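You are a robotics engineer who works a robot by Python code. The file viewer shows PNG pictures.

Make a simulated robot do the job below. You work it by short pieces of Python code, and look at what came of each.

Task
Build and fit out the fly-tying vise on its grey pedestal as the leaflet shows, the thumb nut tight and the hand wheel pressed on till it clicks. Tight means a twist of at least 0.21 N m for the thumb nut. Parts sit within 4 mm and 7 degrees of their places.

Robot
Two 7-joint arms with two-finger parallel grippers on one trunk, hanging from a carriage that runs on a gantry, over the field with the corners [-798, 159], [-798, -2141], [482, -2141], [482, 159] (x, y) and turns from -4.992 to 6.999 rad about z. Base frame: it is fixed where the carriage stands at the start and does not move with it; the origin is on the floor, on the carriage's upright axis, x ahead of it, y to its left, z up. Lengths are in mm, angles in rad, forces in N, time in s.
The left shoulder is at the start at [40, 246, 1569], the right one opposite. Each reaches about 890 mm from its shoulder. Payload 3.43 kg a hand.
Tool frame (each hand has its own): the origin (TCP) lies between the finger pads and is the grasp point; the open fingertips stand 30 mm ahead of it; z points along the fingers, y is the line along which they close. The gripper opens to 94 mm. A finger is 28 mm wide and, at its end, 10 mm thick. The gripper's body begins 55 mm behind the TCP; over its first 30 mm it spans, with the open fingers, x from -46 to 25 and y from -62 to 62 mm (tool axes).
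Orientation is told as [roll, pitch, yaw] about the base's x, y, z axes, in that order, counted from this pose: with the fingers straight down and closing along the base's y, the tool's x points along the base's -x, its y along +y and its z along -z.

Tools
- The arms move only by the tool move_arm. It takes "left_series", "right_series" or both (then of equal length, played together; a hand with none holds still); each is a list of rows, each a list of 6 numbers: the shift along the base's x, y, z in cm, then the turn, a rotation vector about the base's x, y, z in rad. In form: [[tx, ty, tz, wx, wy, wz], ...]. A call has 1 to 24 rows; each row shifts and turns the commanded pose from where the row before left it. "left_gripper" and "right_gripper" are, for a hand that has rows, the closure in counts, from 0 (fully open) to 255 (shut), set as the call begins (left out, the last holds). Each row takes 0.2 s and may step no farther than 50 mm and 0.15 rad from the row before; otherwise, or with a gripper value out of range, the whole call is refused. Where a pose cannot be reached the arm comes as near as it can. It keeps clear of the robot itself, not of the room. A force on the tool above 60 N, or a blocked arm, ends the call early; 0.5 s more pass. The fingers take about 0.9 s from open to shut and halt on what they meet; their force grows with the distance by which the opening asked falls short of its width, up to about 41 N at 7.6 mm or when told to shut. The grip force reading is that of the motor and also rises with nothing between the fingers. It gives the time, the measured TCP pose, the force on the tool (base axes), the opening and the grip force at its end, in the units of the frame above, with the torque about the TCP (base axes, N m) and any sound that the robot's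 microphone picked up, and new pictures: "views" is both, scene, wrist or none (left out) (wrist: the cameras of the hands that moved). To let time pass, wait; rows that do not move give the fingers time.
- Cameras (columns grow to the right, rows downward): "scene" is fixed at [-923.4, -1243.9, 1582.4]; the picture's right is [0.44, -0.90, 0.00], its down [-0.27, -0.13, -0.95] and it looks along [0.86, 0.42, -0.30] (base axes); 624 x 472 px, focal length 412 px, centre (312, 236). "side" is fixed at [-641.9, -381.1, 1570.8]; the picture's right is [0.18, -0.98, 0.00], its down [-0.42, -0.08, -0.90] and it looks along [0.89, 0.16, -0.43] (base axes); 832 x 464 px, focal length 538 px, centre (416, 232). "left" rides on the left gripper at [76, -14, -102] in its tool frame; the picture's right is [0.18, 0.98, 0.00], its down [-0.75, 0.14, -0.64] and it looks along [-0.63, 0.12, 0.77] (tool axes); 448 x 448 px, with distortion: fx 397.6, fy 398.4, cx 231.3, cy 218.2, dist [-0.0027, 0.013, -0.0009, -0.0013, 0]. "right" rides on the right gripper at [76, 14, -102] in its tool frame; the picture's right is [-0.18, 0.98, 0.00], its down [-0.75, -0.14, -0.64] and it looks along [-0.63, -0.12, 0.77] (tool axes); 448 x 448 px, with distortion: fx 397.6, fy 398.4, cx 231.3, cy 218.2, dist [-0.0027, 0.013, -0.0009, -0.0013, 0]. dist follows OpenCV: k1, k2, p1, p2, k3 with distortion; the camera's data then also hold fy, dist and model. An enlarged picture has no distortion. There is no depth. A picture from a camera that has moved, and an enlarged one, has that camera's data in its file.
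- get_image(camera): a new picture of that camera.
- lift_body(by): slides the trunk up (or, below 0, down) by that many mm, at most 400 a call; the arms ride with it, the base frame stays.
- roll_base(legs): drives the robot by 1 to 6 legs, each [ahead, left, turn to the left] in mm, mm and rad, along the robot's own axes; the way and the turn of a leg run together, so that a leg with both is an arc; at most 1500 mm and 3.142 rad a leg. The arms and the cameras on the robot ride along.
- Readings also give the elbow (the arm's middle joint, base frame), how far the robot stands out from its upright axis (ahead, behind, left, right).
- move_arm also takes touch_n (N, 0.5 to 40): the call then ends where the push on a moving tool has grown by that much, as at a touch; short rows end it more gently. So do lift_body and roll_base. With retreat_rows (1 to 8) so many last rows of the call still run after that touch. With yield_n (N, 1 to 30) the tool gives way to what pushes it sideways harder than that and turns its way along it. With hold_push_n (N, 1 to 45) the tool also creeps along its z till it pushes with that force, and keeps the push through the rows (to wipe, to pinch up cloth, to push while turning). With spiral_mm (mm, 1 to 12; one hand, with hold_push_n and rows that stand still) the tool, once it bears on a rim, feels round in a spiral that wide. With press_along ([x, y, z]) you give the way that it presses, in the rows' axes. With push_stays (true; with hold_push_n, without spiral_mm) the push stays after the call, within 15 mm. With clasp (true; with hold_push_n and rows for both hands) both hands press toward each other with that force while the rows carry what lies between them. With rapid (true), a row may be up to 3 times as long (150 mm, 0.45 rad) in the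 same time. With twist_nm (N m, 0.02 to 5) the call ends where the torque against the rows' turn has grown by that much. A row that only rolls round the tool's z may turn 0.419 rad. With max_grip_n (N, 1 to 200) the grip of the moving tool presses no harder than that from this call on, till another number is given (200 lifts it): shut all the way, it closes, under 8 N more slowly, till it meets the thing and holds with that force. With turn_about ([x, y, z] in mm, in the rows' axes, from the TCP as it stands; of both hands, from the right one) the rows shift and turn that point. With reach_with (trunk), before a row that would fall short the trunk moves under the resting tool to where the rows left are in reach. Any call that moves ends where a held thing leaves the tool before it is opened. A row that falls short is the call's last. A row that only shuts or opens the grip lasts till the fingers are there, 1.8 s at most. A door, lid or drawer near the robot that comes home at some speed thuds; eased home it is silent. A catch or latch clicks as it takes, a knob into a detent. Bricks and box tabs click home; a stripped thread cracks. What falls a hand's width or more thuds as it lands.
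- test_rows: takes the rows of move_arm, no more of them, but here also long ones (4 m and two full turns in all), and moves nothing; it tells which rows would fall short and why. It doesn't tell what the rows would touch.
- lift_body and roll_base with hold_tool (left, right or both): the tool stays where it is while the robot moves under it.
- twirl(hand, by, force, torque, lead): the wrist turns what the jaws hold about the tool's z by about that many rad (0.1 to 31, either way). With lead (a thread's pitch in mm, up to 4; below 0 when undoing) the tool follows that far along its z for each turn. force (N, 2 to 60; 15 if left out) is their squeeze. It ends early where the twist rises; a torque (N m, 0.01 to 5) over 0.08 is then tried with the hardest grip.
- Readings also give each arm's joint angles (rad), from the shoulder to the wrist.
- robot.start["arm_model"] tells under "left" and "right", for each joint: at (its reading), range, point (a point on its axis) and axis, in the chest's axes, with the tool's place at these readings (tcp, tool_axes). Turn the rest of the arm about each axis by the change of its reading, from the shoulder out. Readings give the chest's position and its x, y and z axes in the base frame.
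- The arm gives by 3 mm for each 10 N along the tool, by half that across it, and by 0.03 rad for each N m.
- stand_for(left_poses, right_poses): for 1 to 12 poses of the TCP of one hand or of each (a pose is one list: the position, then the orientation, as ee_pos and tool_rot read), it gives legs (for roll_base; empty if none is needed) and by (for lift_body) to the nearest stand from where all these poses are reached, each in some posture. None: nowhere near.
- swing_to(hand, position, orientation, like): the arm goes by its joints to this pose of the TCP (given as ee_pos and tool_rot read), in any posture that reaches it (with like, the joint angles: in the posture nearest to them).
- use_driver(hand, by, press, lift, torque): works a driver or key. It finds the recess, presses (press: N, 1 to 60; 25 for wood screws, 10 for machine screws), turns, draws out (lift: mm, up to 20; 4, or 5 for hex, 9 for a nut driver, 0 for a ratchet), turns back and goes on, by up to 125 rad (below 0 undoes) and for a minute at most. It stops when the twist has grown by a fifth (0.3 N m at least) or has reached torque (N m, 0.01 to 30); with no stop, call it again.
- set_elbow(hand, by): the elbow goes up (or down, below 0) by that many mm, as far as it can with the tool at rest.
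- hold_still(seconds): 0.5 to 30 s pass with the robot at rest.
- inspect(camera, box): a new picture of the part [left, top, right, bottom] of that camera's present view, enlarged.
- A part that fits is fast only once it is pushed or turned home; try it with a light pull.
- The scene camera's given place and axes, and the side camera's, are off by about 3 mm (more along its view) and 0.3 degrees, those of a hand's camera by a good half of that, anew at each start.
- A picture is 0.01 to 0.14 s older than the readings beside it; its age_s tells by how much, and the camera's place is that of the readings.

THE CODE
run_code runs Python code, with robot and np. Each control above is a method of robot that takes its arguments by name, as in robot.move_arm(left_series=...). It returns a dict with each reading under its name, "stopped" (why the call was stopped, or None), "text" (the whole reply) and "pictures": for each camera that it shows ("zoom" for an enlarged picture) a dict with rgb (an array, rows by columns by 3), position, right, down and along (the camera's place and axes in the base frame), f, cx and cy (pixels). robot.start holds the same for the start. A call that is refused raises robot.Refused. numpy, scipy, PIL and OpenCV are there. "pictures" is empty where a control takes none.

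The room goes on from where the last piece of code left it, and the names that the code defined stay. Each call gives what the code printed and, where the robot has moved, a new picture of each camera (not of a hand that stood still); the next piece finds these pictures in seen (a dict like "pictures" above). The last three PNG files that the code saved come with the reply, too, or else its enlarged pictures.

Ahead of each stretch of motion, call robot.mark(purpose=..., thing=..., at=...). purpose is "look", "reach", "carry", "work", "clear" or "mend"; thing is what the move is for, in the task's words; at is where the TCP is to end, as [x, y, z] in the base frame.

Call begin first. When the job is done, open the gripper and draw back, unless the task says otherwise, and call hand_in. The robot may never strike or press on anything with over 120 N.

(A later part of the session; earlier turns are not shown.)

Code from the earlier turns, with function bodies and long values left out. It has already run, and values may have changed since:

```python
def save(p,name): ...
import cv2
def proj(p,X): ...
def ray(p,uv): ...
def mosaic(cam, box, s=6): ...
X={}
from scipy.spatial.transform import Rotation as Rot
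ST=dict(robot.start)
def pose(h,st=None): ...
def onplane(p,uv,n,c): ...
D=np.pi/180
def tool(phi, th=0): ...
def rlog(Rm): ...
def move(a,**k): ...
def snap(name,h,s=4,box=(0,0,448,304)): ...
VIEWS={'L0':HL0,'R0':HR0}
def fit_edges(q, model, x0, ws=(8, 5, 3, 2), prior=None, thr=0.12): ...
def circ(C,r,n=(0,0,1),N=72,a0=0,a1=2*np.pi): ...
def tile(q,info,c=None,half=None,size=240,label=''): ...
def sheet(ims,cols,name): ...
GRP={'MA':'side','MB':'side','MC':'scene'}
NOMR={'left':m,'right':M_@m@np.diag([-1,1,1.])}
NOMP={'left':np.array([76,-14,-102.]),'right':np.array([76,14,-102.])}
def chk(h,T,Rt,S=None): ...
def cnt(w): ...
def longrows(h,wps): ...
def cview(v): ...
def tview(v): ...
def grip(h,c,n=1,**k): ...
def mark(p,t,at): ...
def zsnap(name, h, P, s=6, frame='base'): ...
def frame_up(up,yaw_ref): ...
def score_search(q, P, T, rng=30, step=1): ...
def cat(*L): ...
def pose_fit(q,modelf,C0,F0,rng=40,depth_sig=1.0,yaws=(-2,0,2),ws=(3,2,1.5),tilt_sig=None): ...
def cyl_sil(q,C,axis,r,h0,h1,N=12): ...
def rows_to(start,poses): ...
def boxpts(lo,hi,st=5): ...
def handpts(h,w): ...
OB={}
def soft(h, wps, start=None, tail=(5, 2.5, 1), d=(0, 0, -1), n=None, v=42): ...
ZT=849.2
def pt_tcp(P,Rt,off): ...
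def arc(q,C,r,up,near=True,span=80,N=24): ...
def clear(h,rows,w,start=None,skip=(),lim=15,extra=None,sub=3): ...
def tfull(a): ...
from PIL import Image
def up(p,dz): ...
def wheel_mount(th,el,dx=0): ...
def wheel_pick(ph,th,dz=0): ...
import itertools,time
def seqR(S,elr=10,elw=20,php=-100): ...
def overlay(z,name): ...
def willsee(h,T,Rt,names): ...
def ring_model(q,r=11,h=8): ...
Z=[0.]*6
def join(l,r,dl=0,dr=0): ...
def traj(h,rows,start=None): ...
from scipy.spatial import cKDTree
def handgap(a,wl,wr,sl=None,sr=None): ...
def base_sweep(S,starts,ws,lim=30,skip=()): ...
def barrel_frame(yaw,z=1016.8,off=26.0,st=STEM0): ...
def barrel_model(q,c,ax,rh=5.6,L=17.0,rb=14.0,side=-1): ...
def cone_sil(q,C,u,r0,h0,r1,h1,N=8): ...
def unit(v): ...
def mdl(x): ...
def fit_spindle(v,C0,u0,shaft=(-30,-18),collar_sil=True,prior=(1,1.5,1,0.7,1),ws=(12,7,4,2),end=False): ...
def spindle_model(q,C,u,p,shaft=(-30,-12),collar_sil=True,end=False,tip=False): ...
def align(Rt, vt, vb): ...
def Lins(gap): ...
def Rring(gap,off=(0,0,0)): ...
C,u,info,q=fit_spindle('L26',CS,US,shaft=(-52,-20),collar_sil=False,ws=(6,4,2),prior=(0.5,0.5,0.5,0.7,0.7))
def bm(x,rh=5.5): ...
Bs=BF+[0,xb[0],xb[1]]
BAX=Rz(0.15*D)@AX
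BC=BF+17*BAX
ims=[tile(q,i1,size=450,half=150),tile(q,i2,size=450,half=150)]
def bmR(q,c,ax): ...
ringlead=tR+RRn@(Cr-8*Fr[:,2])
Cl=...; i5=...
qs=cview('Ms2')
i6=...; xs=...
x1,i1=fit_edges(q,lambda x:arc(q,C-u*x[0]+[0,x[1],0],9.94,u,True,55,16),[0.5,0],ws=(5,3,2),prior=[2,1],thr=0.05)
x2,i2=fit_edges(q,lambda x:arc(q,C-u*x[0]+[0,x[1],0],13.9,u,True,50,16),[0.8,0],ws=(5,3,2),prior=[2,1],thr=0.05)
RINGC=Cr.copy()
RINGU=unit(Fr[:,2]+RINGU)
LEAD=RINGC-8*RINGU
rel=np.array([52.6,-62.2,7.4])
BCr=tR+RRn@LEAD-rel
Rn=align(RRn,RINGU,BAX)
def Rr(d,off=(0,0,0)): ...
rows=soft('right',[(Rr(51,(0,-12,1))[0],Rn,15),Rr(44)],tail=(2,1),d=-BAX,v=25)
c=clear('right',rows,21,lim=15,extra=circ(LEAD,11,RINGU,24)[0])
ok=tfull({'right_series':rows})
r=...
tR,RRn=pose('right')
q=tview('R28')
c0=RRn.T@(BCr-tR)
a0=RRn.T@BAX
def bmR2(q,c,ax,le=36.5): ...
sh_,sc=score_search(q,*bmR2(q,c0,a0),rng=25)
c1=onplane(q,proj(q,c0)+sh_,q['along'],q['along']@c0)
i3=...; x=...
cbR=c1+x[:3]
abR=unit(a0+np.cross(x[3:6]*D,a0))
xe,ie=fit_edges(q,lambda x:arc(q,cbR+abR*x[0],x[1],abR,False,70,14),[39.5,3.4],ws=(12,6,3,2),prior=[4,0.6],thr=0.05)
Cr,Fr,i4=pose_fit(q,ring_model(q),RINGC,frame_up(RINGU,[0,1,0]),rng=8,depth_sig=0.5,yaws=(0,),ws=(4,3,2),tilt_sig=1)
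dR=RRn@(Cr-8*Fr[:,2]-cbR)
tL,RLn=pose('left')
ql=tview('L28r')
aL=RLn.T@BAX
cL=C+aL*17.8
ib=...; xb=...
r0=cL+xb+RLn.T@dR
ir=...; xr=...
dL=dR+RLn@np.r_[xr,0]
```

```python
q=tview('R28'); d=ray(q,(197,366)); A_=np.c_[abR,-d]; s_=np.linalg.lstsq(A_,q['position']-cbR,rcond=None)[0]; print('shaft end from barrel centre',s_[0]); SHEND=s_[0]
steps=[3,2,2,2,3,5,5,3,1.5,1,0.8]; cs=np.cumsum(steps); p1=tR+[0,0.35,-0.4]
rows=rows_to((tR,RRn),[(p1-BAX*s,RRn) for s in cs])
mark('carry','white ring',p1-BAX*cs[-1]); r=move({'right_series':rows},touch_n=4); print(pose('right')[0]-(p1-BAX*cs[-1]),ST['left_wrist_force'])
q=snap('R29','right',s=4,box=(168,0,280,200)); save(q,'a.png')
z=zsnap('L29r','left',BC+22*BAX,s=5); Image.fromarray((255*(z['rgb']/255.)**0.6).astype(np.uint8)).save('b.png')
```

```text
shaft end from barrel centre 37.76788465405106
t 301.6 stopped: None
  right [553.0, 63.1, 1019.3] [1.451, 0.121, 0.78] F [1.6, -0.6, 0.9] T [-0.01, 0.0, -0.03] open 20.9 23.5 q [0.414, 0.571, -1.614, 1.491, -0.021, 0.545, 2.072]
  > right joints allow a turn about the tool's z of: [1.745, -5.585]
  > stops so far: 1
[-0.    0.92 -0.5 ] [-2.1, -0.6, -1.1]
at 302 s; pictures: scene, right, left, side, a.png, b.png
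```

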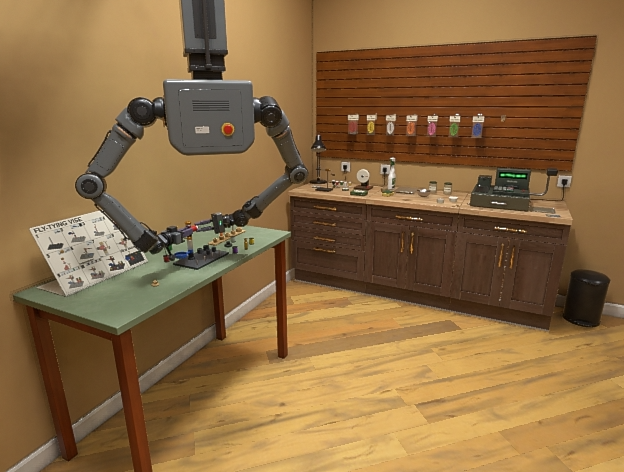

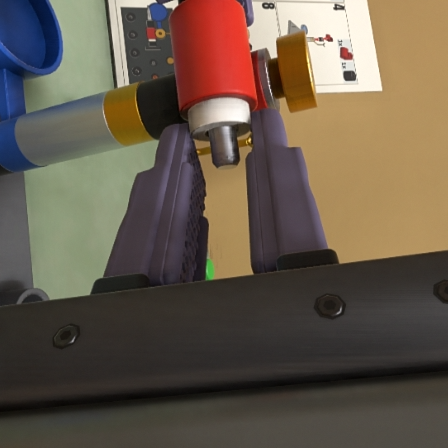

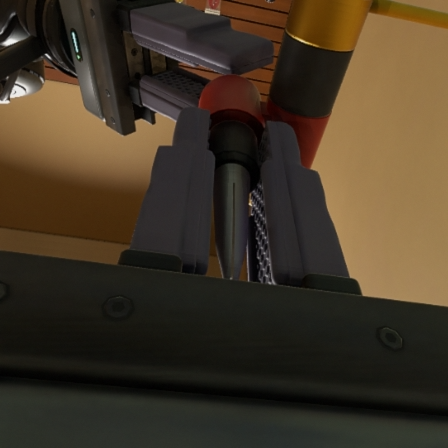

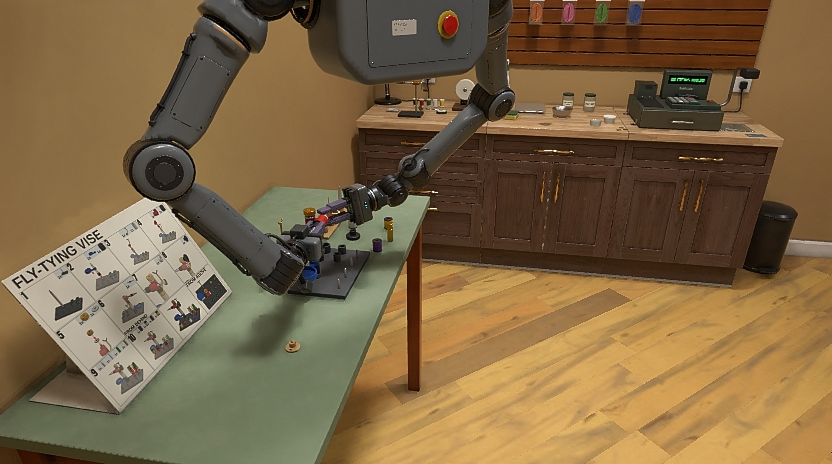

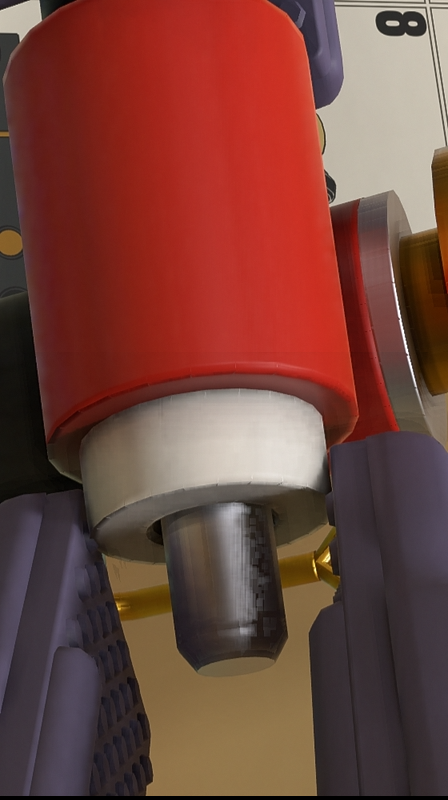

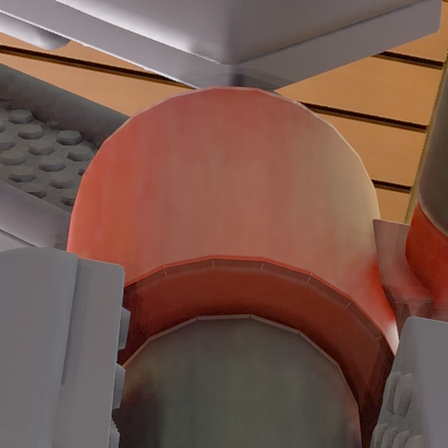

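```python
tR,RRn=pose('right'); q=tview('R29'); a0=RRn.T@BAX; c0=LEAD-17*a0
xg,ig=fit_edges(q,lambda x:cat(arc(q,c0+17*a0+a0*x[0]+[0,x[1],0],13.9,a0,True,75,24)),[0,0],ws=(5,3,2),prior=[2,1],thr=0.05); print('gap ring-barrel',-xg[0],xg)
d=ray(q,(236,668)); s_=np.linalg.lstsq(np.c_[a0,-d],q['position']-LEAD,rcond=None)[0]; print('shaft end beyond ring lead',s_[0])
OB['ringon']=('c',BC+17*BAX,BC+25*BAX,11)
WH=np.r_[X['wheel'][:2],ZT]
import io,contextlib
def quiet(f,*a,**k):
    s=io.StringIO()
    with contextlib.redirect_stdout(s): v=f(*a,**k)
    return v,s.getvalue().strip()
for th in(-45,-50,-55):
    for ph in(-150,-125,-107,-90,-67,-45,-25,-10):
        g=wheel_pick(ph,th); v,s=quiet(clear,'right',[[0,0,-3,0,0,0]],60,start=(up(g[0],30),g[1]),lim=14,skip=('wheel','wheelhub'))
        print(th,ph,chk('right',*g)[0],s[7:])
PLh=np.vstack(list(handpts('left',19).values()))@pose('left')[1].T+pose('left')[0]; TL=cKDTree(PLh)
for th in(-45,-50,-55):
    for el in(0,15,30):
        g=wheel_mount(th,el,-2); v,s=quiet(clear,'right',[Z],44,start=g,lim=14); PRh=np.vstack(list(handpts('right',44).values()))@g[1].T+g[0]
        print(th,el,chk('right',*g)[0],'to left hand',round(TL.query(PRh)[0].min()),s[7:],tfull(longrows('right',[(g[0]+[60,-40,0],g[1]),g]))[:120])
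```

```text
gap ring-barrel -0.056608168986970124 [ 0.06 -0.11]
shaft end beyond ring lead 21.19054791012789
-45 -150 0.42 {('finger', 'table'): (0.8, 1), ('cam', 'pin4'): (-1.6, 1)}
-45 -125 0.55 {('finger', 'table'): (0.8, 1), ('body', 'brass'): (6.9, 1), ('cam', 'purple'): (13.7, 1)}
-45 -107 0.62 {('finger', 'table'): (0.8, 1), ('body', 'brass'): (12.8, 1)}
-45 -90 0.67 {('cam', 'brass'): (10.8, 1), ('finger', 'table'): (0.8, 1)}
-45 -67 0.7 {('finger', 'table'): (0.8, 1), ('body', 'brass'): (11.7, 1)}
-45 -45 0.35 {('finger', 'white'): (10.6, 1), ('finger', 'table'): (0.8, 1), ('body', 'brass'): (9.6, 1), ('cam', 'yellow'): (1.7, 1)}
-45 -25 -0.02 {('finger', 'table'): (0.8, 1), ('finger', 'white'): (9.9, 1), ('cam', 'yellow'): (7.9, 1)}
-45 -10 -0.1 {('finger', 'table'): (0.8, 1)}
-50 -150 0.38 {('cam', 'pin4'): (0.2, 1), ('finger', 'table'): (0.7, 1), ('cam', 'plate'): (7.9, 1)}
-50 -125 0.55 {('body', 'brass'): (-0.7, 1), ('finger', 'table'): (0.7, 1)}
-50 -107 0.63 {('finger', 'table'): (0.7, 1), ('body', 'brass'): (3.1, 1)}
-50 -90 0.69 {('finger', 'table'): (0.7, 1), ('body', 'brass'): (5.7, 1), ('wrist', 'brass'): (13.8, 1)}
-50 -67 0.69 {('finger', 'table'): (0.7, 1), ('body', 'brass'): (3.1, 1)}
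-50 -45 0.18 {('body', 'brass'): (9.1, 1), ('cam', 'yellow'): (1.8, 1), ('finger', 'white'): (10.3, 1), ('finger', 'table'): (0.7, 1)}
-50 -25 -0.09 {('finger', 'white'): (5.4, 1), ('finger', 'table'): (0.7, 1), ('cam', 'yellow'): (7.5, 1)}
-50 -10 -0.05 {('finger', 'table'): (0.7, 1), ('finger', 'white'): (12.3, 1)}
-55 -150 0.34 {('cam', 'pin4'): (-0.4, 1), ('cam', 'plate'): (-5.6, 1), ('finger', 'table'): (0.6, 1), ('cam', 'table'): (4.8, 1)}
-55 -125 0.54 {('body', 'brass'): (-6.3, 1), ('finger', 'table'): (0.6, 1), ('cam', 'table'): (4.8, 1)}
-55 -107 0.64 {('body', 'brass'): (-5.0, 1), ('finger', 'table'): (0.6, 1), ('cam', 'table'): (4.8, 1), ('wrist', 'brass'): (14.0, 1)}
-55 -90 0.7 {('finger', 'table'): (0.6, 1), ('body', 'brass'): (-0.1, 1), ('body', 'purple'): (9.3, 1), ('cam', 'table'): (4.8, 1), ('wrist', 'brass'): (9.8, 1)}
-55 -67 0.62 {('body', 'brass'): (-5.8, 1), ('finger', 'table'): (0.6, 1), ('cam', 'table'): (4.8, 1)}
-55 -45 0.08 {('body', 'brass'): (9.1, 1), ('cam', 'yellow'): (2.8, 1), ('finger', 'white'): (10.3, 1), ('finger', 'table'): (0.6, 1), ('cam', 'table'): (4.8, 1)}
-55 -25 -0.13 {('cam', 'yellow'): (8.8, 1), ('finger', 'white'): (1.3, 1), ('finger', 'table'): (0.6, 1), ('body', 'white'): (11.0, 1), ('cam', 'table'): (4.8, 1)}
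-55 -10 -0.22 {('finger', 'table'): (0.6, 1), ('finger', 'white'): (6.8, 1), ('body', 'white'): (10.1, 1), ('cam', 'table'): (4.8, 1)}
-45 0 0.08 to left hand 2 {('finger', 'stack'): (10.6, 1), ('finger', 'barrel'): (7.9, 1), ('finger', 'ringon'): (11.0, 1)} right hand would fall short: row 1, 2 (row 1: the arm would meet the robot's body; short by 9.0 mm and 0.628 rad; the la
-45 15 0.16 to left hand 1 {('finger', 'stack'): (4.4, 1), ('finger', 'barrel'): (7.9, 1), ('finger', 'ringon'): (11.0, 1)} right hand would fall short: row 1, 2 (row 1: the arm would meet the robot's body; short by 14.0 mm and 0.908 rad; the l
-45 30 0.18 to left hand 1 {('finger', 'stack'): (-2.2, 1), ('finger', 'barrel'): (7.8, 1), ('finger', 'ringon'): (11.0, 1)} right hand would fall short: row 1, 2 (row 1: the arm would meet the robot's body; short by 17.0 mm and 1.047 rad; the l
-50 0 0.18 to left hand 2 {('finger', 'stack'): (11.7, 1), ('finger', 'barrel'): (7.9, 1), ('finger', 'ringon'): (11.0, 1)} right hand would fall short: row 1, 2 (row 1: the arm would meet the robot's body; short by 9.0 mm and 0.576 rad; the la
-50 15 0.26 to left hand 2 {('finger', 'stack'): (6.5, 1), ('finger', 'barrel'): (7.9, 1), ('finger', 'ringon'): (11.0, 1)} OK
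-50 30 0.27 to left hand 2 {('finger', 'stack'): (0.1, 1), ('finger', 'barrel'): (7.9, 1), ('finger', 'ringon'): (11.0, 1)} OK
-55 0 0.27 to left hand 11 {('finger', 'stack'): (12.5, 1), ('finger', 'barrel'): (7.9, 1), ('finger', 'ringon'): (11.0, 1)} right hand would fall short: row 1, 2 (row 1: the arm would meet the robot's body; short by 10.0 mm and 0.611 rad; other
-55 15 0.34 to left hand 8 {('finger', 'stack'): (7.8, 1), ('finger', 'barrel'): (7.9, 1), ('finger', 'ringon'): (11.0, 1)} OK
-55 30 0.35 to left hand 7 {('finger', 'stack'): (2.7, 1), ('finger', 'barrel'): (7.9, 1), ('finger', 'ringon'): (11.0, 1)} OK
at 302 s; pictures: scene, side
```

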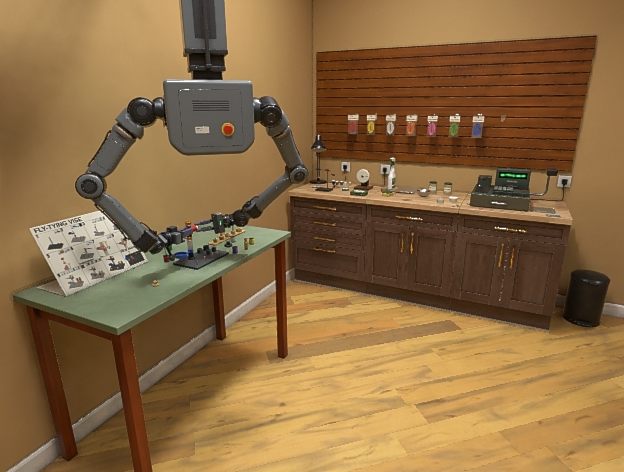

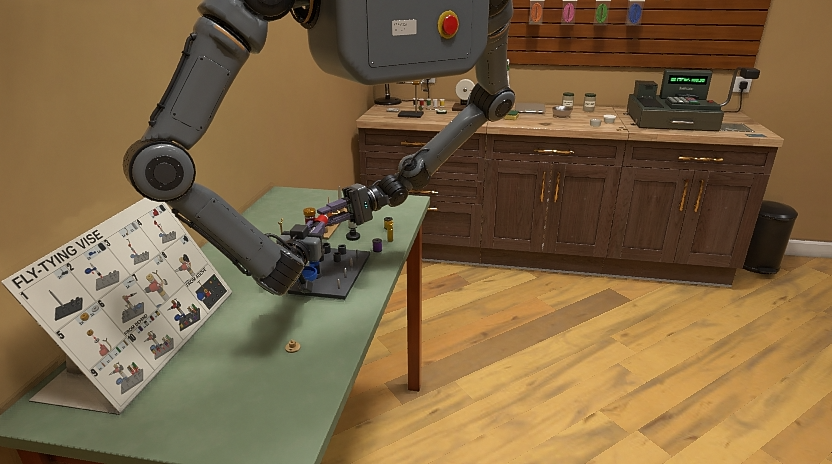

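```python
M=mosaic('side',[270,165,420,300]); VIEWS['Ms5']=M; GRP['Ms5']='side'; qs=cview('Ms5')
im=cv2.resize((255*(M['rgb']/255.)**0.65).astype(np.uint8),None,fx=1.7,fy=1.7,interpolation=cv2.INTER_CUBIC)
def drawbox(im,q,t,Rm,lo,hi,col,s=1.7):
    c=np.array(list(itertools.product(*zip(lo,hi))),float); u_=proj(q,c@Rm.T+t)*s+(s-1)/2
    for i in range(8):
        for j in range(i):
            if bin(i^j).count('1')==1: cv2.line(im,tuple(np.round(u_[i]).astype(int)),tuple(np.round(u_[j]).astype(int)),col,1,cv2.LINE_AA)
Image.fromarray(im).save('a.png')
for h in('left','right'):
    t,Rm=pose(h); drawbox(im,qs,t,Rm,[-46,-62,-85],[25,62,-55],(255,255,0)); drawbox(im,qs,t,Rm,[-46,-58,-115],[30,58,-85],(0,255,255))
    w=ST[h+'_opening']/2+0.8; drawbox(im,qs,t,Rm,[-15,-w-17,-55],[15,-w,3],(255,0,0))
Image.fromarray(im).save('b.png')
q=snap('L29f','left',s=3,box=(0,0,298,149)); Image.fromarray((255*(q['rgb']/255.)**0.6).astype(np.uint8)).save('c.png')
```

```text
at 302 s; pictures: a.png, b.png, c.png
```

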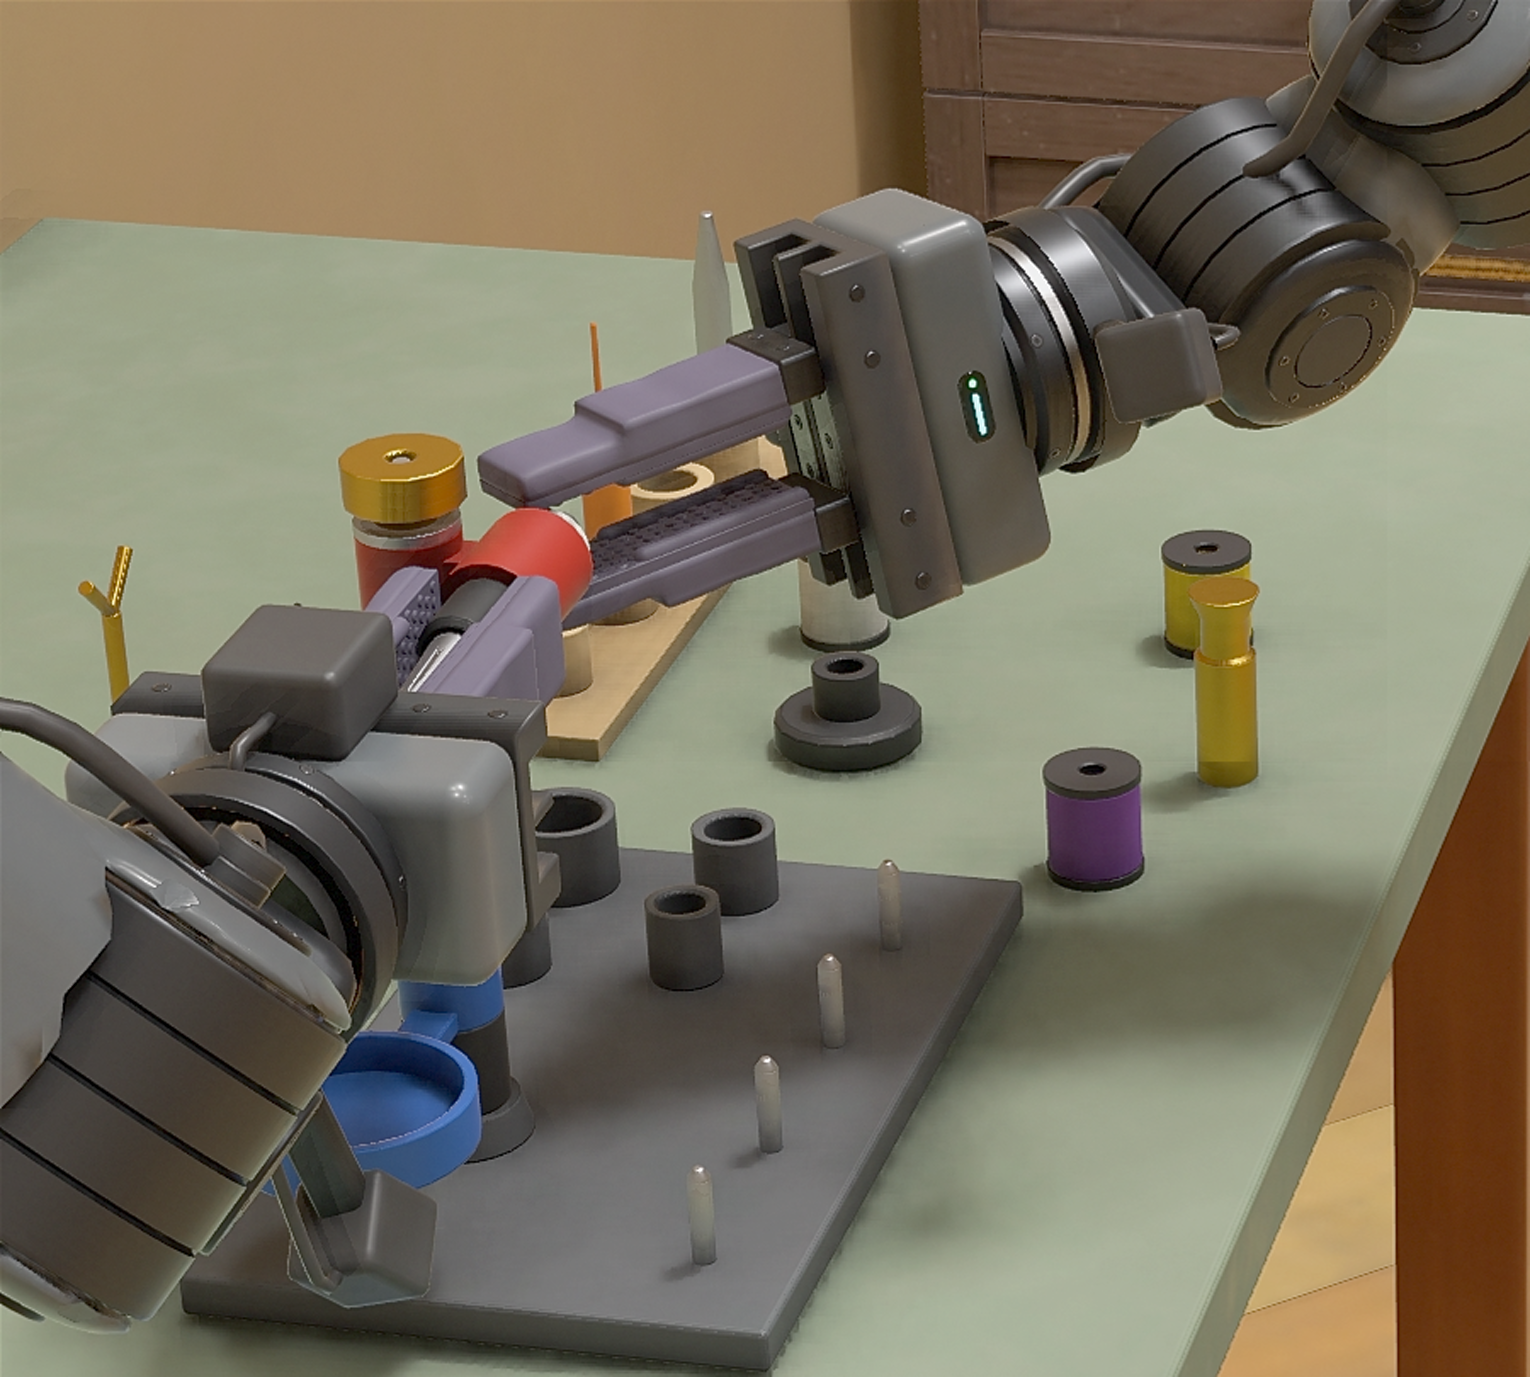

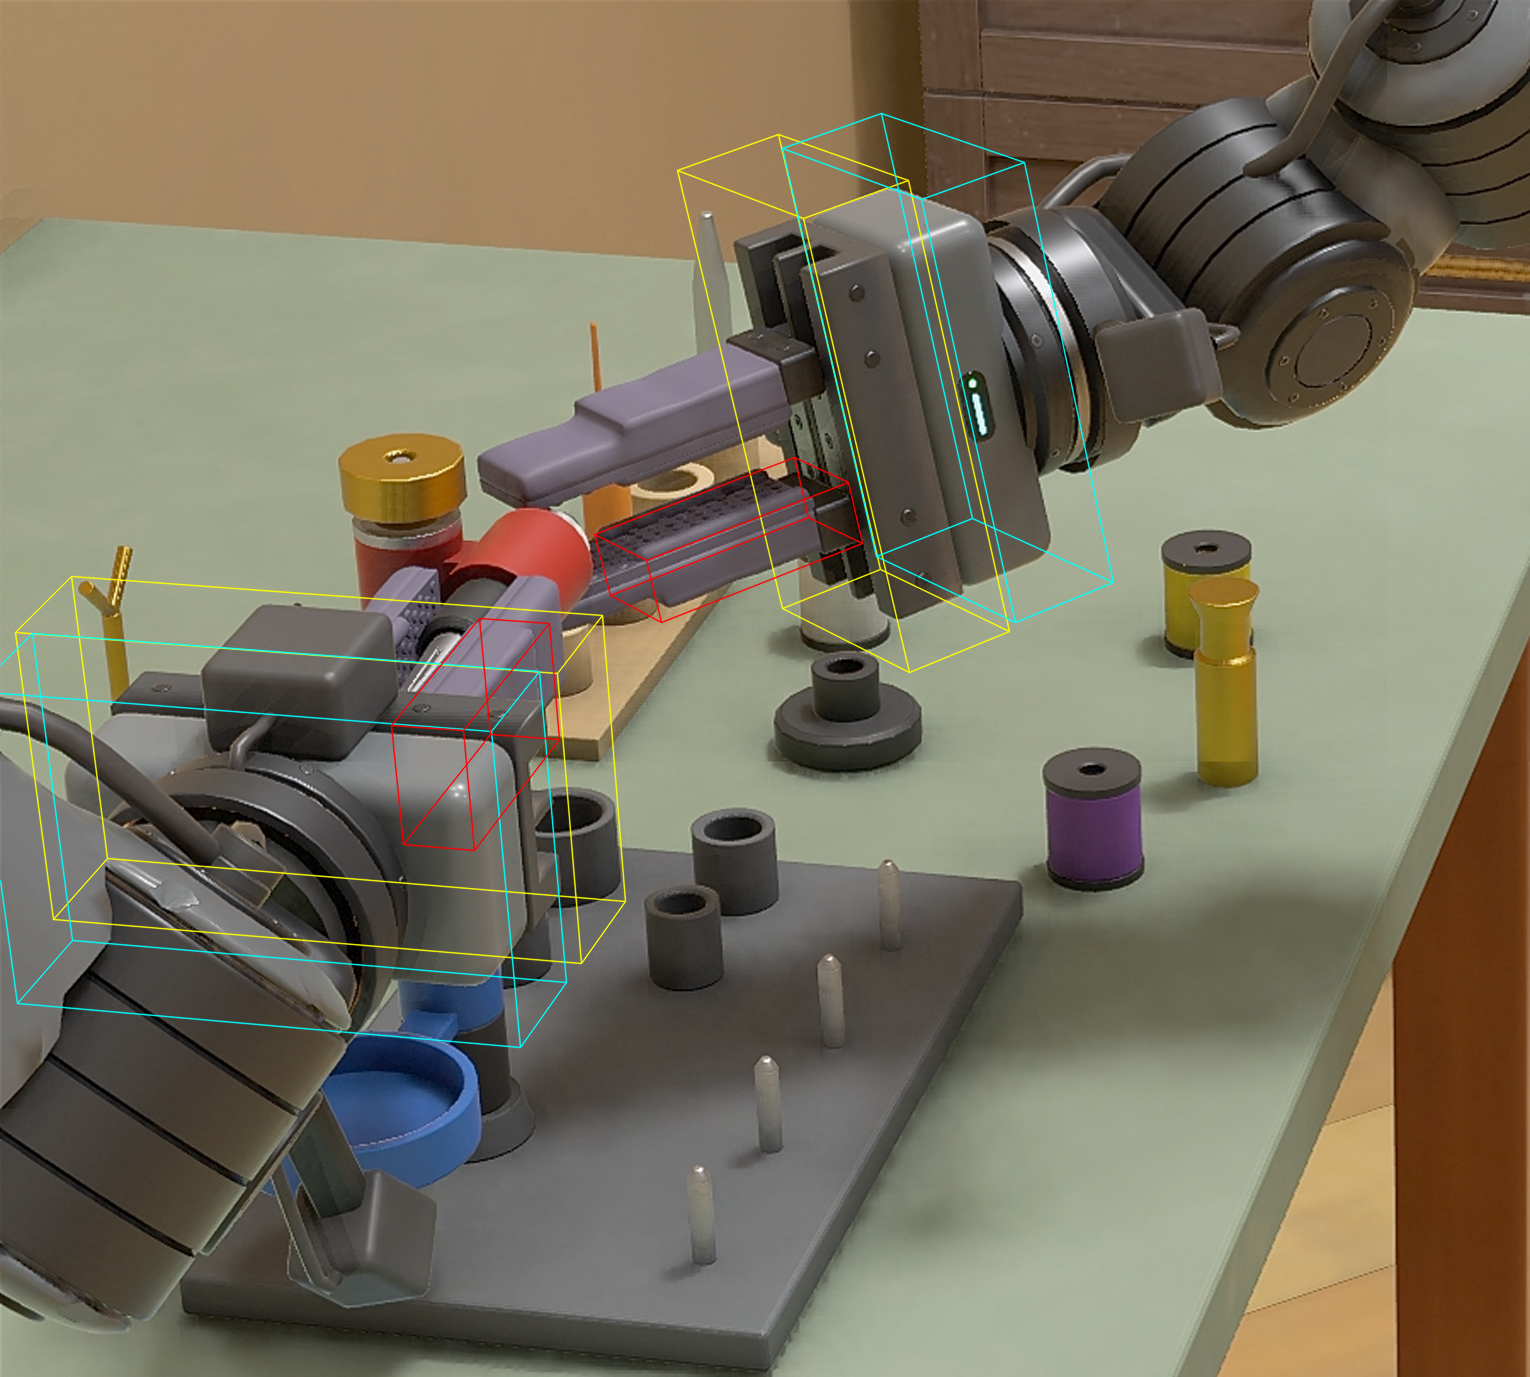

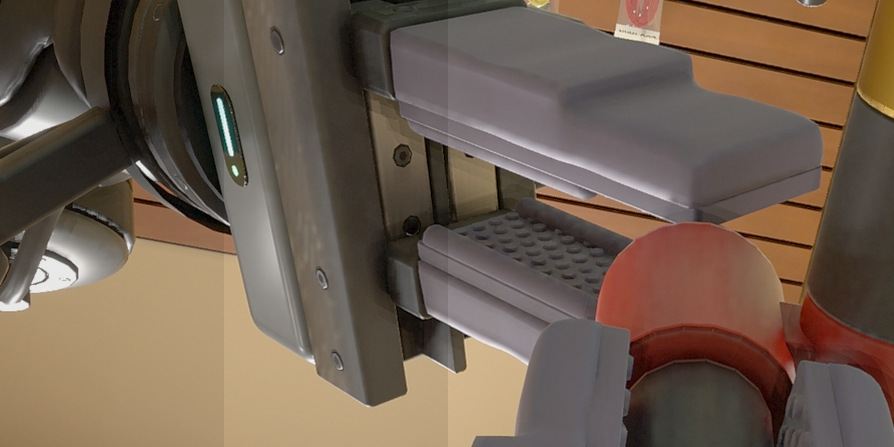

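```python
def intool(h,uv,axis,val):
    t,Rm=pose(h); uv=(np.array(uv,float)-0.35)/1.7; n=Rm[:,axis]; P=onplane(qs,uv,n,n@t+val); return np.round(Rm.T@(P-t),1)
print('box',[intool('left',p,0,-46) for p in((258,606),(394,613),(203,668),(337,677))])
print('rail L',[intool('left',p,0,-25) for p in((135,673),(546,705),(521,735),(112,705))])
print('rail R',[intool('right',p,0,25) for p in((802,271),(886,252),(892,617),(963,592))])
print('grey R',[intool('right',p,0,24) for p in((896,250),(985,225),(968,585),(1050,553))])
print('finger R',[intool('right',p,0,14) for p in((522,478),(525,503),(625,425),(620,445),(780,366),(790,410))])
print('cam R',[intool('right',p,1,28) for p in((1097,325),(1200,310))])
```

```text
box [array([-46. ,  14.6, -63.1]), array([-46. , -16.5, -61.6]), array([-46. ,  14.1, -95.7]), array([-46. , -16.1, -95.1])]
rail L [array([-25. ,  47.6, -58.9]), array([-25. , -48.9, -59.1]), array([-25. , -48.6, -74.6]), array([-25. ,  46. , -75.5])]
rail R [array([ 25. ,  49.3, -51.5]), array([ 25. ,  46.4, -74.9]), array([ 25., -46., -54.]), array([ 25. , -46.9, -74.9])]
grey R [array([ 24. ,  45.6, -78.1]), array([  24. ,   43.7, -103.7]), array([ 24. , -46.1, -77.2]), array([  24. ,  -46.4, -101.9])]
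finger R [array([14. , 20.2, 28.6]), array([14. , 13.9, 29.4]), array([14. , 23.7, -0.8]), array([14. , 19.3,  1.8]), array([ 14. ,  24. , -44.6]), array([ 14. ,  12.1, -44.5])]
cam R [array([  77.1,   28. , -102. ]), array([  92.7,   28. , -122.6])]
at 302 s; pictures: none, as the robot has not moved
```

```python
handpts_old=handpts
def handpts(h,w):
    P=handpts_old(h,w); y=w/2
    P['finger']=np.vstack([boxpts([-14,y,0],[14,y+10.5,30],3.5)*[1,s,1] for s in(1,-1)]+[boxpts([-14.5,y,-55],[14.5,y+16,3],4)*[1,s,1] for s in(1,-1)])
    P['body']=np.vstack([boxpts([-25.5,-50,-76],[25.5,50,-54],4),boxpts([-25,-48,-106],[25,48,-75],4),boxpts([-46,-17,-97],[-24,17,-60],3)])
    a=np.linspace(0,2*np.pi,24,endpoint=False)
    P['wrist']=np.vstack([P['wrist']]+[np.stack([36*np.cos(a),36*np.sin(a),np.full(24,z)],1) for z in(-106,-110)])
    return P
for th in(-52,-54):
    for ph in(-140,-135,-130,-125,-90,-62,-55):
        g=wheel_pick(ph,th); v,s=quiet(clear,'right',[[0,0,-5,0,0,0]],58,start=(up(g[0],50),g[1]),lim=20,skip=('wheel','wheelhub'),sub=6)
        print(th,ph,chk('right',*g)[0],s[7:].replace("('finger', 'table'): (0.6, 1)",''))
PLh=np.vstack(list(handpts('left',20).values()))@pose('left')[1].T+pose('left')[0]; TL=cKDTree(PLh)
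for th in(-52,-54):
    for el in(5,10,15,20):
        g=wheel_mount(th,el,0); v,s=quiet(clear,'right',[Z],44,start=g,lim=16); PRh=np.vstack(list(handpts('right',44).values()))@g[1].T+g[0]
        wp=wheel_pick(-132,th)
        print(th,el,'to left hand',round(TL.query(PRh)[0].min()),s[7:],tfull(longrows('right',[(tR+[50,-40,10],RRn),(up(wp[0],100),wp[1]),wp,(up(wp[0],100),wp[1]),(g[0]+[50,-20,0],g[1]),g,(g[0]-[6,0,0],g[1])]))[:160])
```

```text
-52 -140 0.45 {('cam', 'pin4'): (15.2, 1), , ('cam', 'plate'): (4.6, 1), ('cam', 'table'): (14.1, 1)}
-52 -135 0.48 {, ('cam', 'plate'): (6.5, 1), ('cam', 'table'): (14.1, 1)}
-52 -130 0.51 {('body', 'brass'): (12.6, 1), , ('cam', 'purple'): (18.2, 1), ('cam', 'plate'): (8.8, 1), ('cam', 'table'): (14.1, 1)}
-52 -125 0.55 {('body', 'brass'): (4.9, 1), ('cam', 'purple'): (16.2, 1), , ('cam', 'plate'): (16.0, 1), ('cam', 'table'): (14.1, 1)}
-52 -90 0.69 {('cam', 'brass'): (16.0, 1), , ('body', 'brass'): (6.4, 1), ('wrist', 'brass'): (7.8, 1), ('body', 'purple'): (14.9, 1), ('cam', 'table'): (14.1, 1)}
-52 -62 0.59 {('body', 'brass'): (-0.2, 1), , ('finger', 'white'): (19.9, 1), ('cam', 'table'): (14.1, 1)}
-52 -55 0.46 {('body', 'brass'): (5.9, 1), ('cam', 'yellow'): (14.7, 1), ('finger', 'white'): (17.5, 1), , ('cam', 'table'): (14.1, 1)}
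-54 -140 0.44 {('cam', 'pin4'): (15.2, 1), , ('cam', 'plate'): (0.0, 1), ('cam', 'table'): (7.9, 1), ('body', 'purple'): (18.7, 1)}
-54 -135 0.47 {, ('cam', 'plate'): (1.9, 1), ('cam', 'table'): (7.9, 1)}
-54 -130 0.51 {('body', 'brass'): (12.7, 1), ('cam', 'purple'): (18.6, 1), , ('cam', 'plate'): (5.6, 1), ('cam', 'table'): (7.9, 1)}
-54 -125 0.54 {('body', 'brass'): (4.7, 1), ('cam', 'purple'): (16.6, 1), , ('cam', 'plate'): (14.7, 1), ('cam', 'table'): (7.9, 1)}
-54 -90 0.7 {('cam', 'brass'): (16.4, 1), , ('body', 'brass'): (2.3, 1), ('body', 'purple'): (12.2, 1), ('cam', 'table'): (7.9, 1), ('wrist', 'brass'): (3.5, 1)}
-54 -62 0.55 {('body', 'brass'): (-2.4, 1), , ('cam', 'table'): (7.9, 1), ('finger', 'white'): (19.9, 1)}
-54 -55 0.41 {('body', 'brass'): (5.7, 1), ('cam', 'yellow'): (15.1, 1), ('finger', 'white'): (17.5, 1), , ('cam', 'table'): (7.9, 1)}
-52 5 to left hand 9 {('finger', 'stack'): (11.9, 1), ('finger', 'barrel'): (7.9, 1), ('finger', 'ringon'): (11.0, 1)} OK
-52 10 to left hand 8 {('finger', 'stack'): (10.2, 1), ('finger', 'barrel'): (7.9, 1), ('finger', 'ringon'): (11.0, 1)} OK
-52 15 to left hand 7 {('finger', 'stack'): (8.5, 1), ('finger', 'barrel'): (7.9, 1), ('finger', 'ringon'): (11.0, 1)} OK
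-52 20 to left hand 6 {('finger', 'stack'): (6.8, 1), ('finger', 'barrel'): (7.9, 1), ('finger', 'ringon'): (11.0, 1)} OK
-54 5 to left hand 12 {('finger', 'stack'): (12.3, 1), ('finger', 'barrel'): (7.9, 1), ('finger', 'ringon'): (11.0, 1)} OK
-54 10 to left hand 11 {('finger', 'stack'): (10.7, 1), ('finger', 'barrel'): (7.9, 1), ('finger', 'ringon'): (11.0, 1)} OK
-54 15 to left hand 11 {('finger', 'stack'): (9.0, 1), ('finger', 'barrel'): (7.9, 1), ('finger', 'ringon'): (11.0, 1)} OK
-54 20 to left hand 10 {('finger', 'stack'): (7.5, 1), ('finger', 'barrel'): (7.9, 1), ('finger', 'ringon'): (11.0, 1)} OK
at 302 s; pictures: scene, side
```

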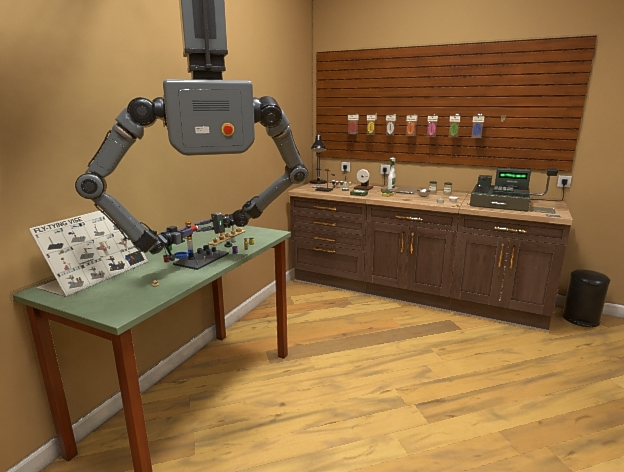

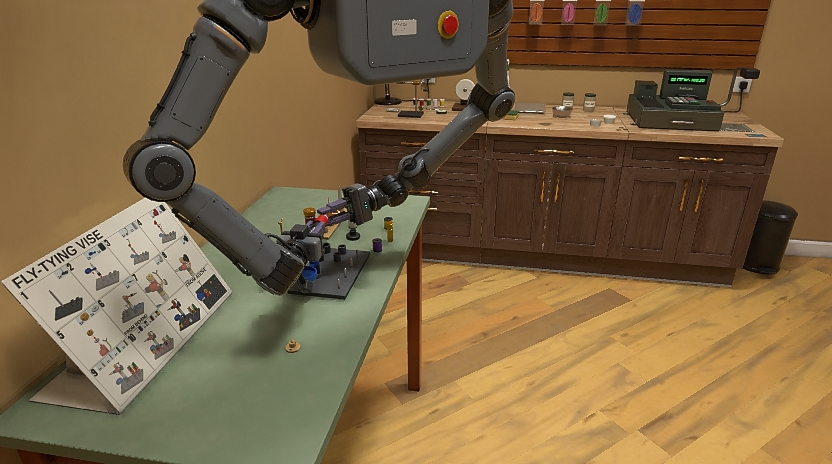

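```python
WTH=-53; WPH=-128.5
def wheel_pick(ph,th,dz=0): return pt_tcp(WH+[0,0,1.6+dz],tool(ph,th),[14,0,30])
g=wheel_pick(WPH,WTH,13); tR,RRn=pose('right')
mid=Rot.from_rotvec(0.45*rlog(g[1]@RRn.T)).as_matrix()@RRn
wps=[(tR+[38,-26,5],RRn,25),(np.array([690,40,1010.]),mid,70),(up(g[0],72),g[1],35),g]
rows=soft('right',wps,tail=(4,1.5)); ok=tfull({'right_series':rows}); print(len(rows),ok)
c1=clear('right',rows[:2],36,lim=20,skip=('ringon','shaft')); c=clear('right',rows,60,lim=22,skip=('ringon','shaft','barrel'))
a=join([Z],rows); print(min(handgap(a,20,60)))
if ok=='OK' and c>5:
    mark('clear','white ring',wps[0][0]); grip('right',cnt(36))
    mark('reach','hand wheel',g[0]); r=move({'right_series':rows,'right_gripper':cnt(60)}); print(pose('right')[0]-g[0],rlog(pose('right')[1]@g[1].T)/D)
    q=snap('R30','right',s=4,box=(112,0,336,224)); Image.fromarray((255*(q['rgb']/255.)**0.6).astype(np.uint8)).save('a.png')
    M=mosaic('side',[295,190,405,280]); VIEWS['Ms6']=M; GRP['Ms6']='side'; Image.fromarray(M['rgb']).resize((990,810),Image.LANCZOS).save('b.png')
```

```text
20 OK
close: {('finger', 'stack'): (19.2, 1), ('finger', 'barrel'): (8.3, 1)}
close: {('finger', 'stack'): (18.6, 1), ('finger', 'wheel'): (5.1, 20), ('finger', 'wheelhub'): (19.8, 20), ('cam', 'purple'): (16.3, 18), ('body', 'brass'): (11.8, 20), ('finger', 'table'): (13.8, 20), ('cam', 'plate'): (19.5, 20)}
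42
t 302.4 stopped: None
  right [552.9, 61.0, 1019.4] [1.451, 0.122, 0.78] F [0.7, -0.1, -0.2] T [-0.03, -0.01, 0.0] open 36.3 0.0 q [0.414, 0.572, -1.614, 1.492, -0.021, 0.545, 2.072]
  > right joints allow a turn about the tool's z of: [1.745, -5.585]
  > stops so far: 1
t 306.7 stopped: None
  right [751.2, 60.7, 893.1] [0.003, -0.928, 0.892] F [-1.3, -0.7, 0.0] T [-0.01, 0.01, -0.01] open 59.7 0.0 q [0.354, 0.372, -1.778, 1.222, 0.871, -0.658, 1.051]
  > right joints allow a turn about the tool's z of: [3.142, -4.712]
  > stops so far: 1
[-1.68 -1.69  0.06] [ 0.2  -0.03 -0.25]
at 307 s; pictures: scene, right, left, side, a.png, b.png
```

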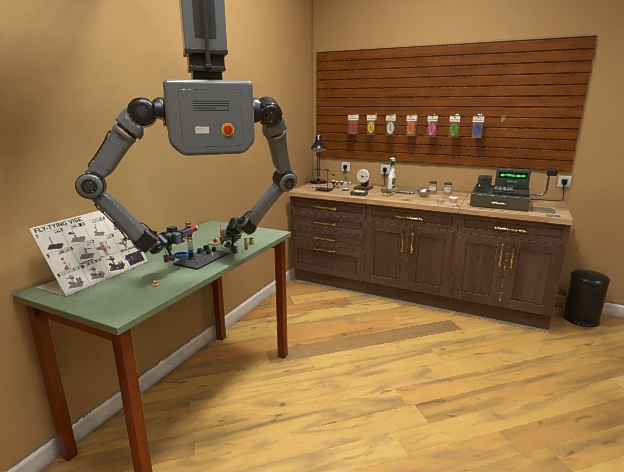

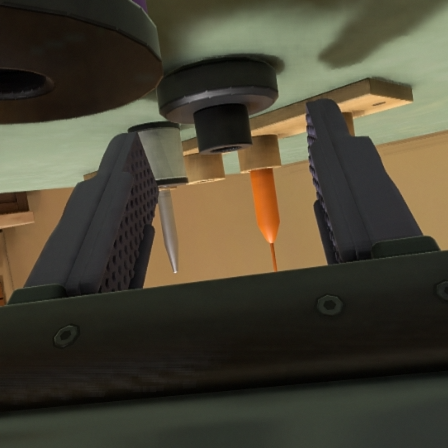

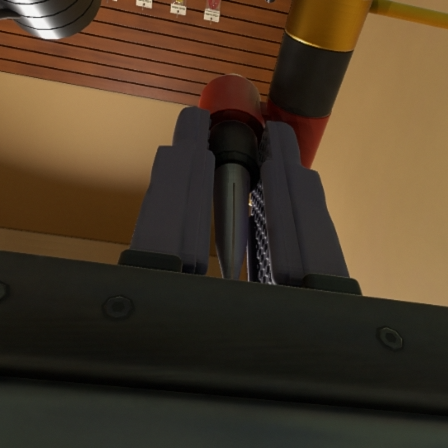

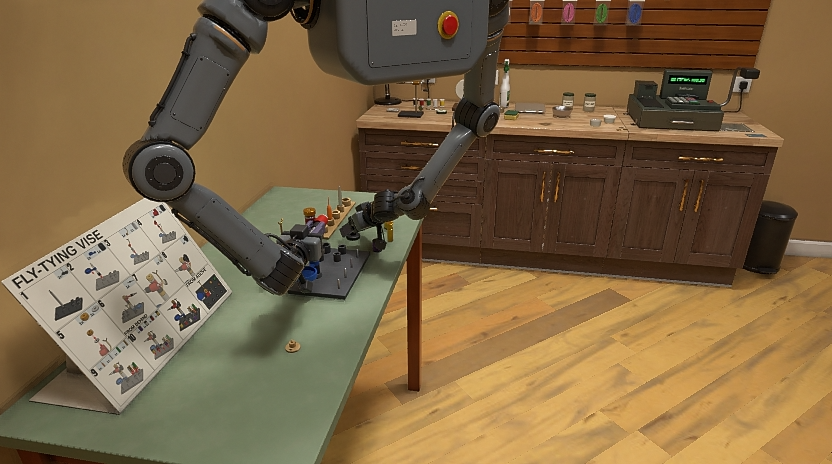

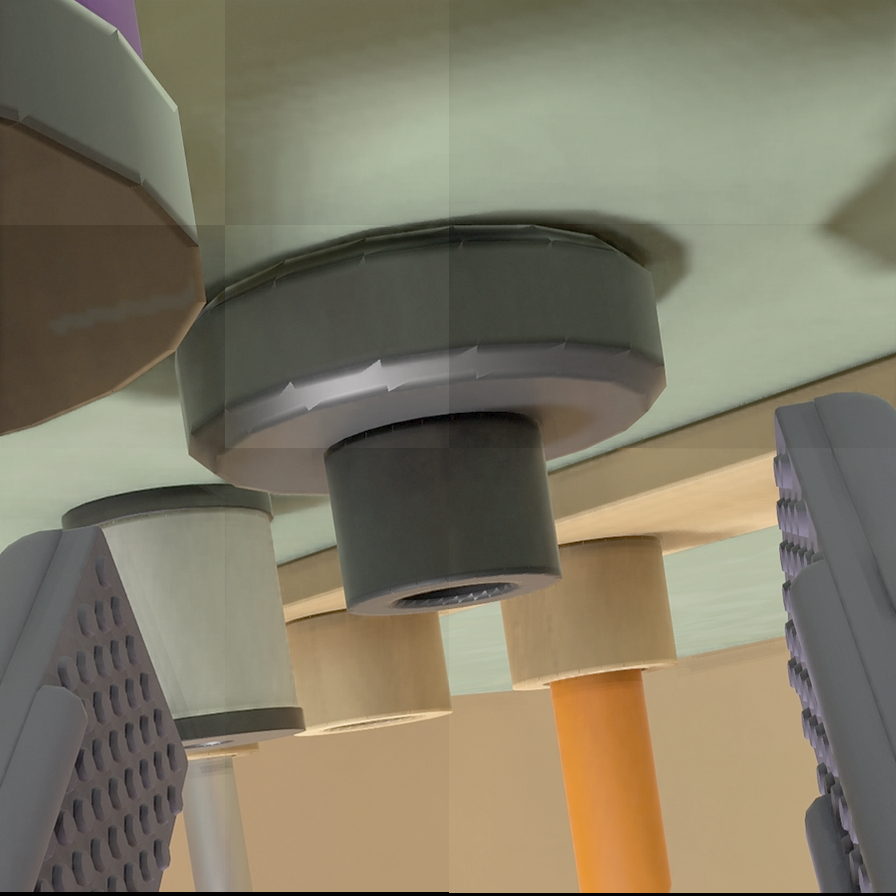

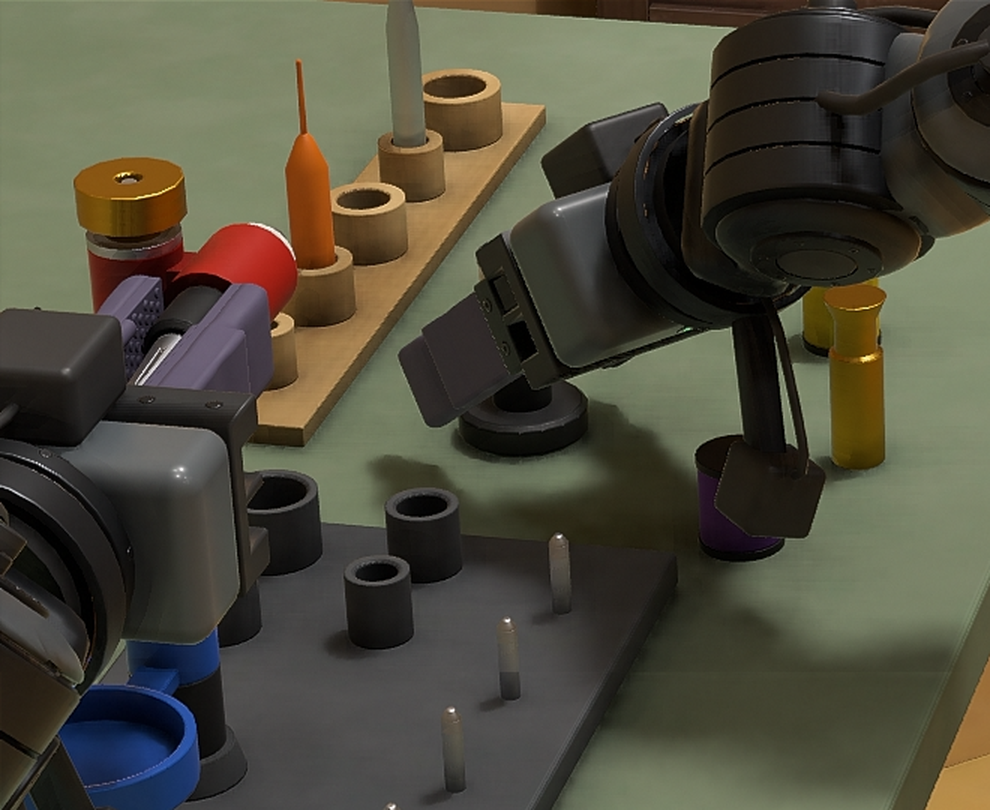

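```python
WD=dict(R=21.9,h0=2.,h1=10.,h2=12.,rh=9.95,H=26.5,ro=6.0)
def wheel_model(q,C,u,p=WD,rim=True,span=60,hole=True):
    L=[arc(q,C+u*p['h1'],p['R'],u,True,span,16),arc(q,C+u*p['h0'],p['R'],u,True,span,16),cyl_sil(q,C,u,p['rh'],p['h2']+3,p['H']-1,8),arc(q,C+u*p['H'],p['rh'],u,True,80,14),arc(q,C+u*p['H'],p['rh'],u,False,80,14),arc(q,C+u*p['h2'],p['rh'],u,True,75,12)]
    if rim: L.append(cyl_sil(q,C,u,p['R'],p['h0']+1,p['h1']-1,6))
    return cat(*L)
t,Rm=pose('right'); q=tview('R30'); C0=Rm.T@(WH-t); u0=Rm.T@[0,0,1.]
sh_,sc=score_search(q,*wheel_model(q,C0,u0),rng=30); C1=onplane(q,proj(q,C0)+sh_,q['along'],q['along']@C0); print(sh_)
wk=['R','h0','h1','h2','rh','H']
x,info=fit_edges(q,lambda x:wheel_model(q,C1+Rm.T@x[:3],u0,{**WD,**{k:WD[k]+x[3+i] for i,k in enumerate(wk)}}),np.zeros(9),ws=(8,5,3,2),prior=[2,2,1,0.1,0.3,0.5,0.5,0.1,1],thr=0.05)
Cw=C1+Rm.T@x[:3]; print('wheel base pos',t+Rm@Cw,'was',WH,{k:round(WD[k]+x[3+i],2) for i,k in enumerate(wk)},info['inl'])
sheet([tile(q,info,size=800)],1,'a.png')
qs=cview('Ms6'); im=cv2.resize(VIEWS['Ms6']['rgb'],None,fx=2,fy=2,interpolation=cv2.INTER_CUBIC); im=(255*(im/255.)**0.6).astype(np.uint8)
P=boxpts([-16,-16,-32],[16,16,2],4)@NOMR['right'].T+NOMP['right']; hull=cv2.convexHull((proj(qs,P@Rm.T+t)*2+.5).astype(np.int32)); cv2.polylines(im,[hull],True,(255,255,0),1)
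for P in([14,-31,30],[14,-41,30],[14,31,30],[14,41,30]):
    u_=proj(qs,t+Rm@np.array(P,float))*2+.5; cv2.circle(im,(int(u_[0]),int(u_[1])),2,(255,0,0),-1)
Image.fromarray(im[350:900,450:1250]).save('b.png')
```

```text
[ 6. -5.]
wheel base pos [763.43  76.14 848.9 ] was [762.55  74.55 849.2 ] {'R': np.float64(21.9), 'h0': np.float64(0.97), 'h1': np.float64(10.08), 'h2': np.float64(12.09), 'rh': np.float64(9.91), 'H': np.float64(26.21)} 0.86
at 307 s; pictures: a.png, b.png
```

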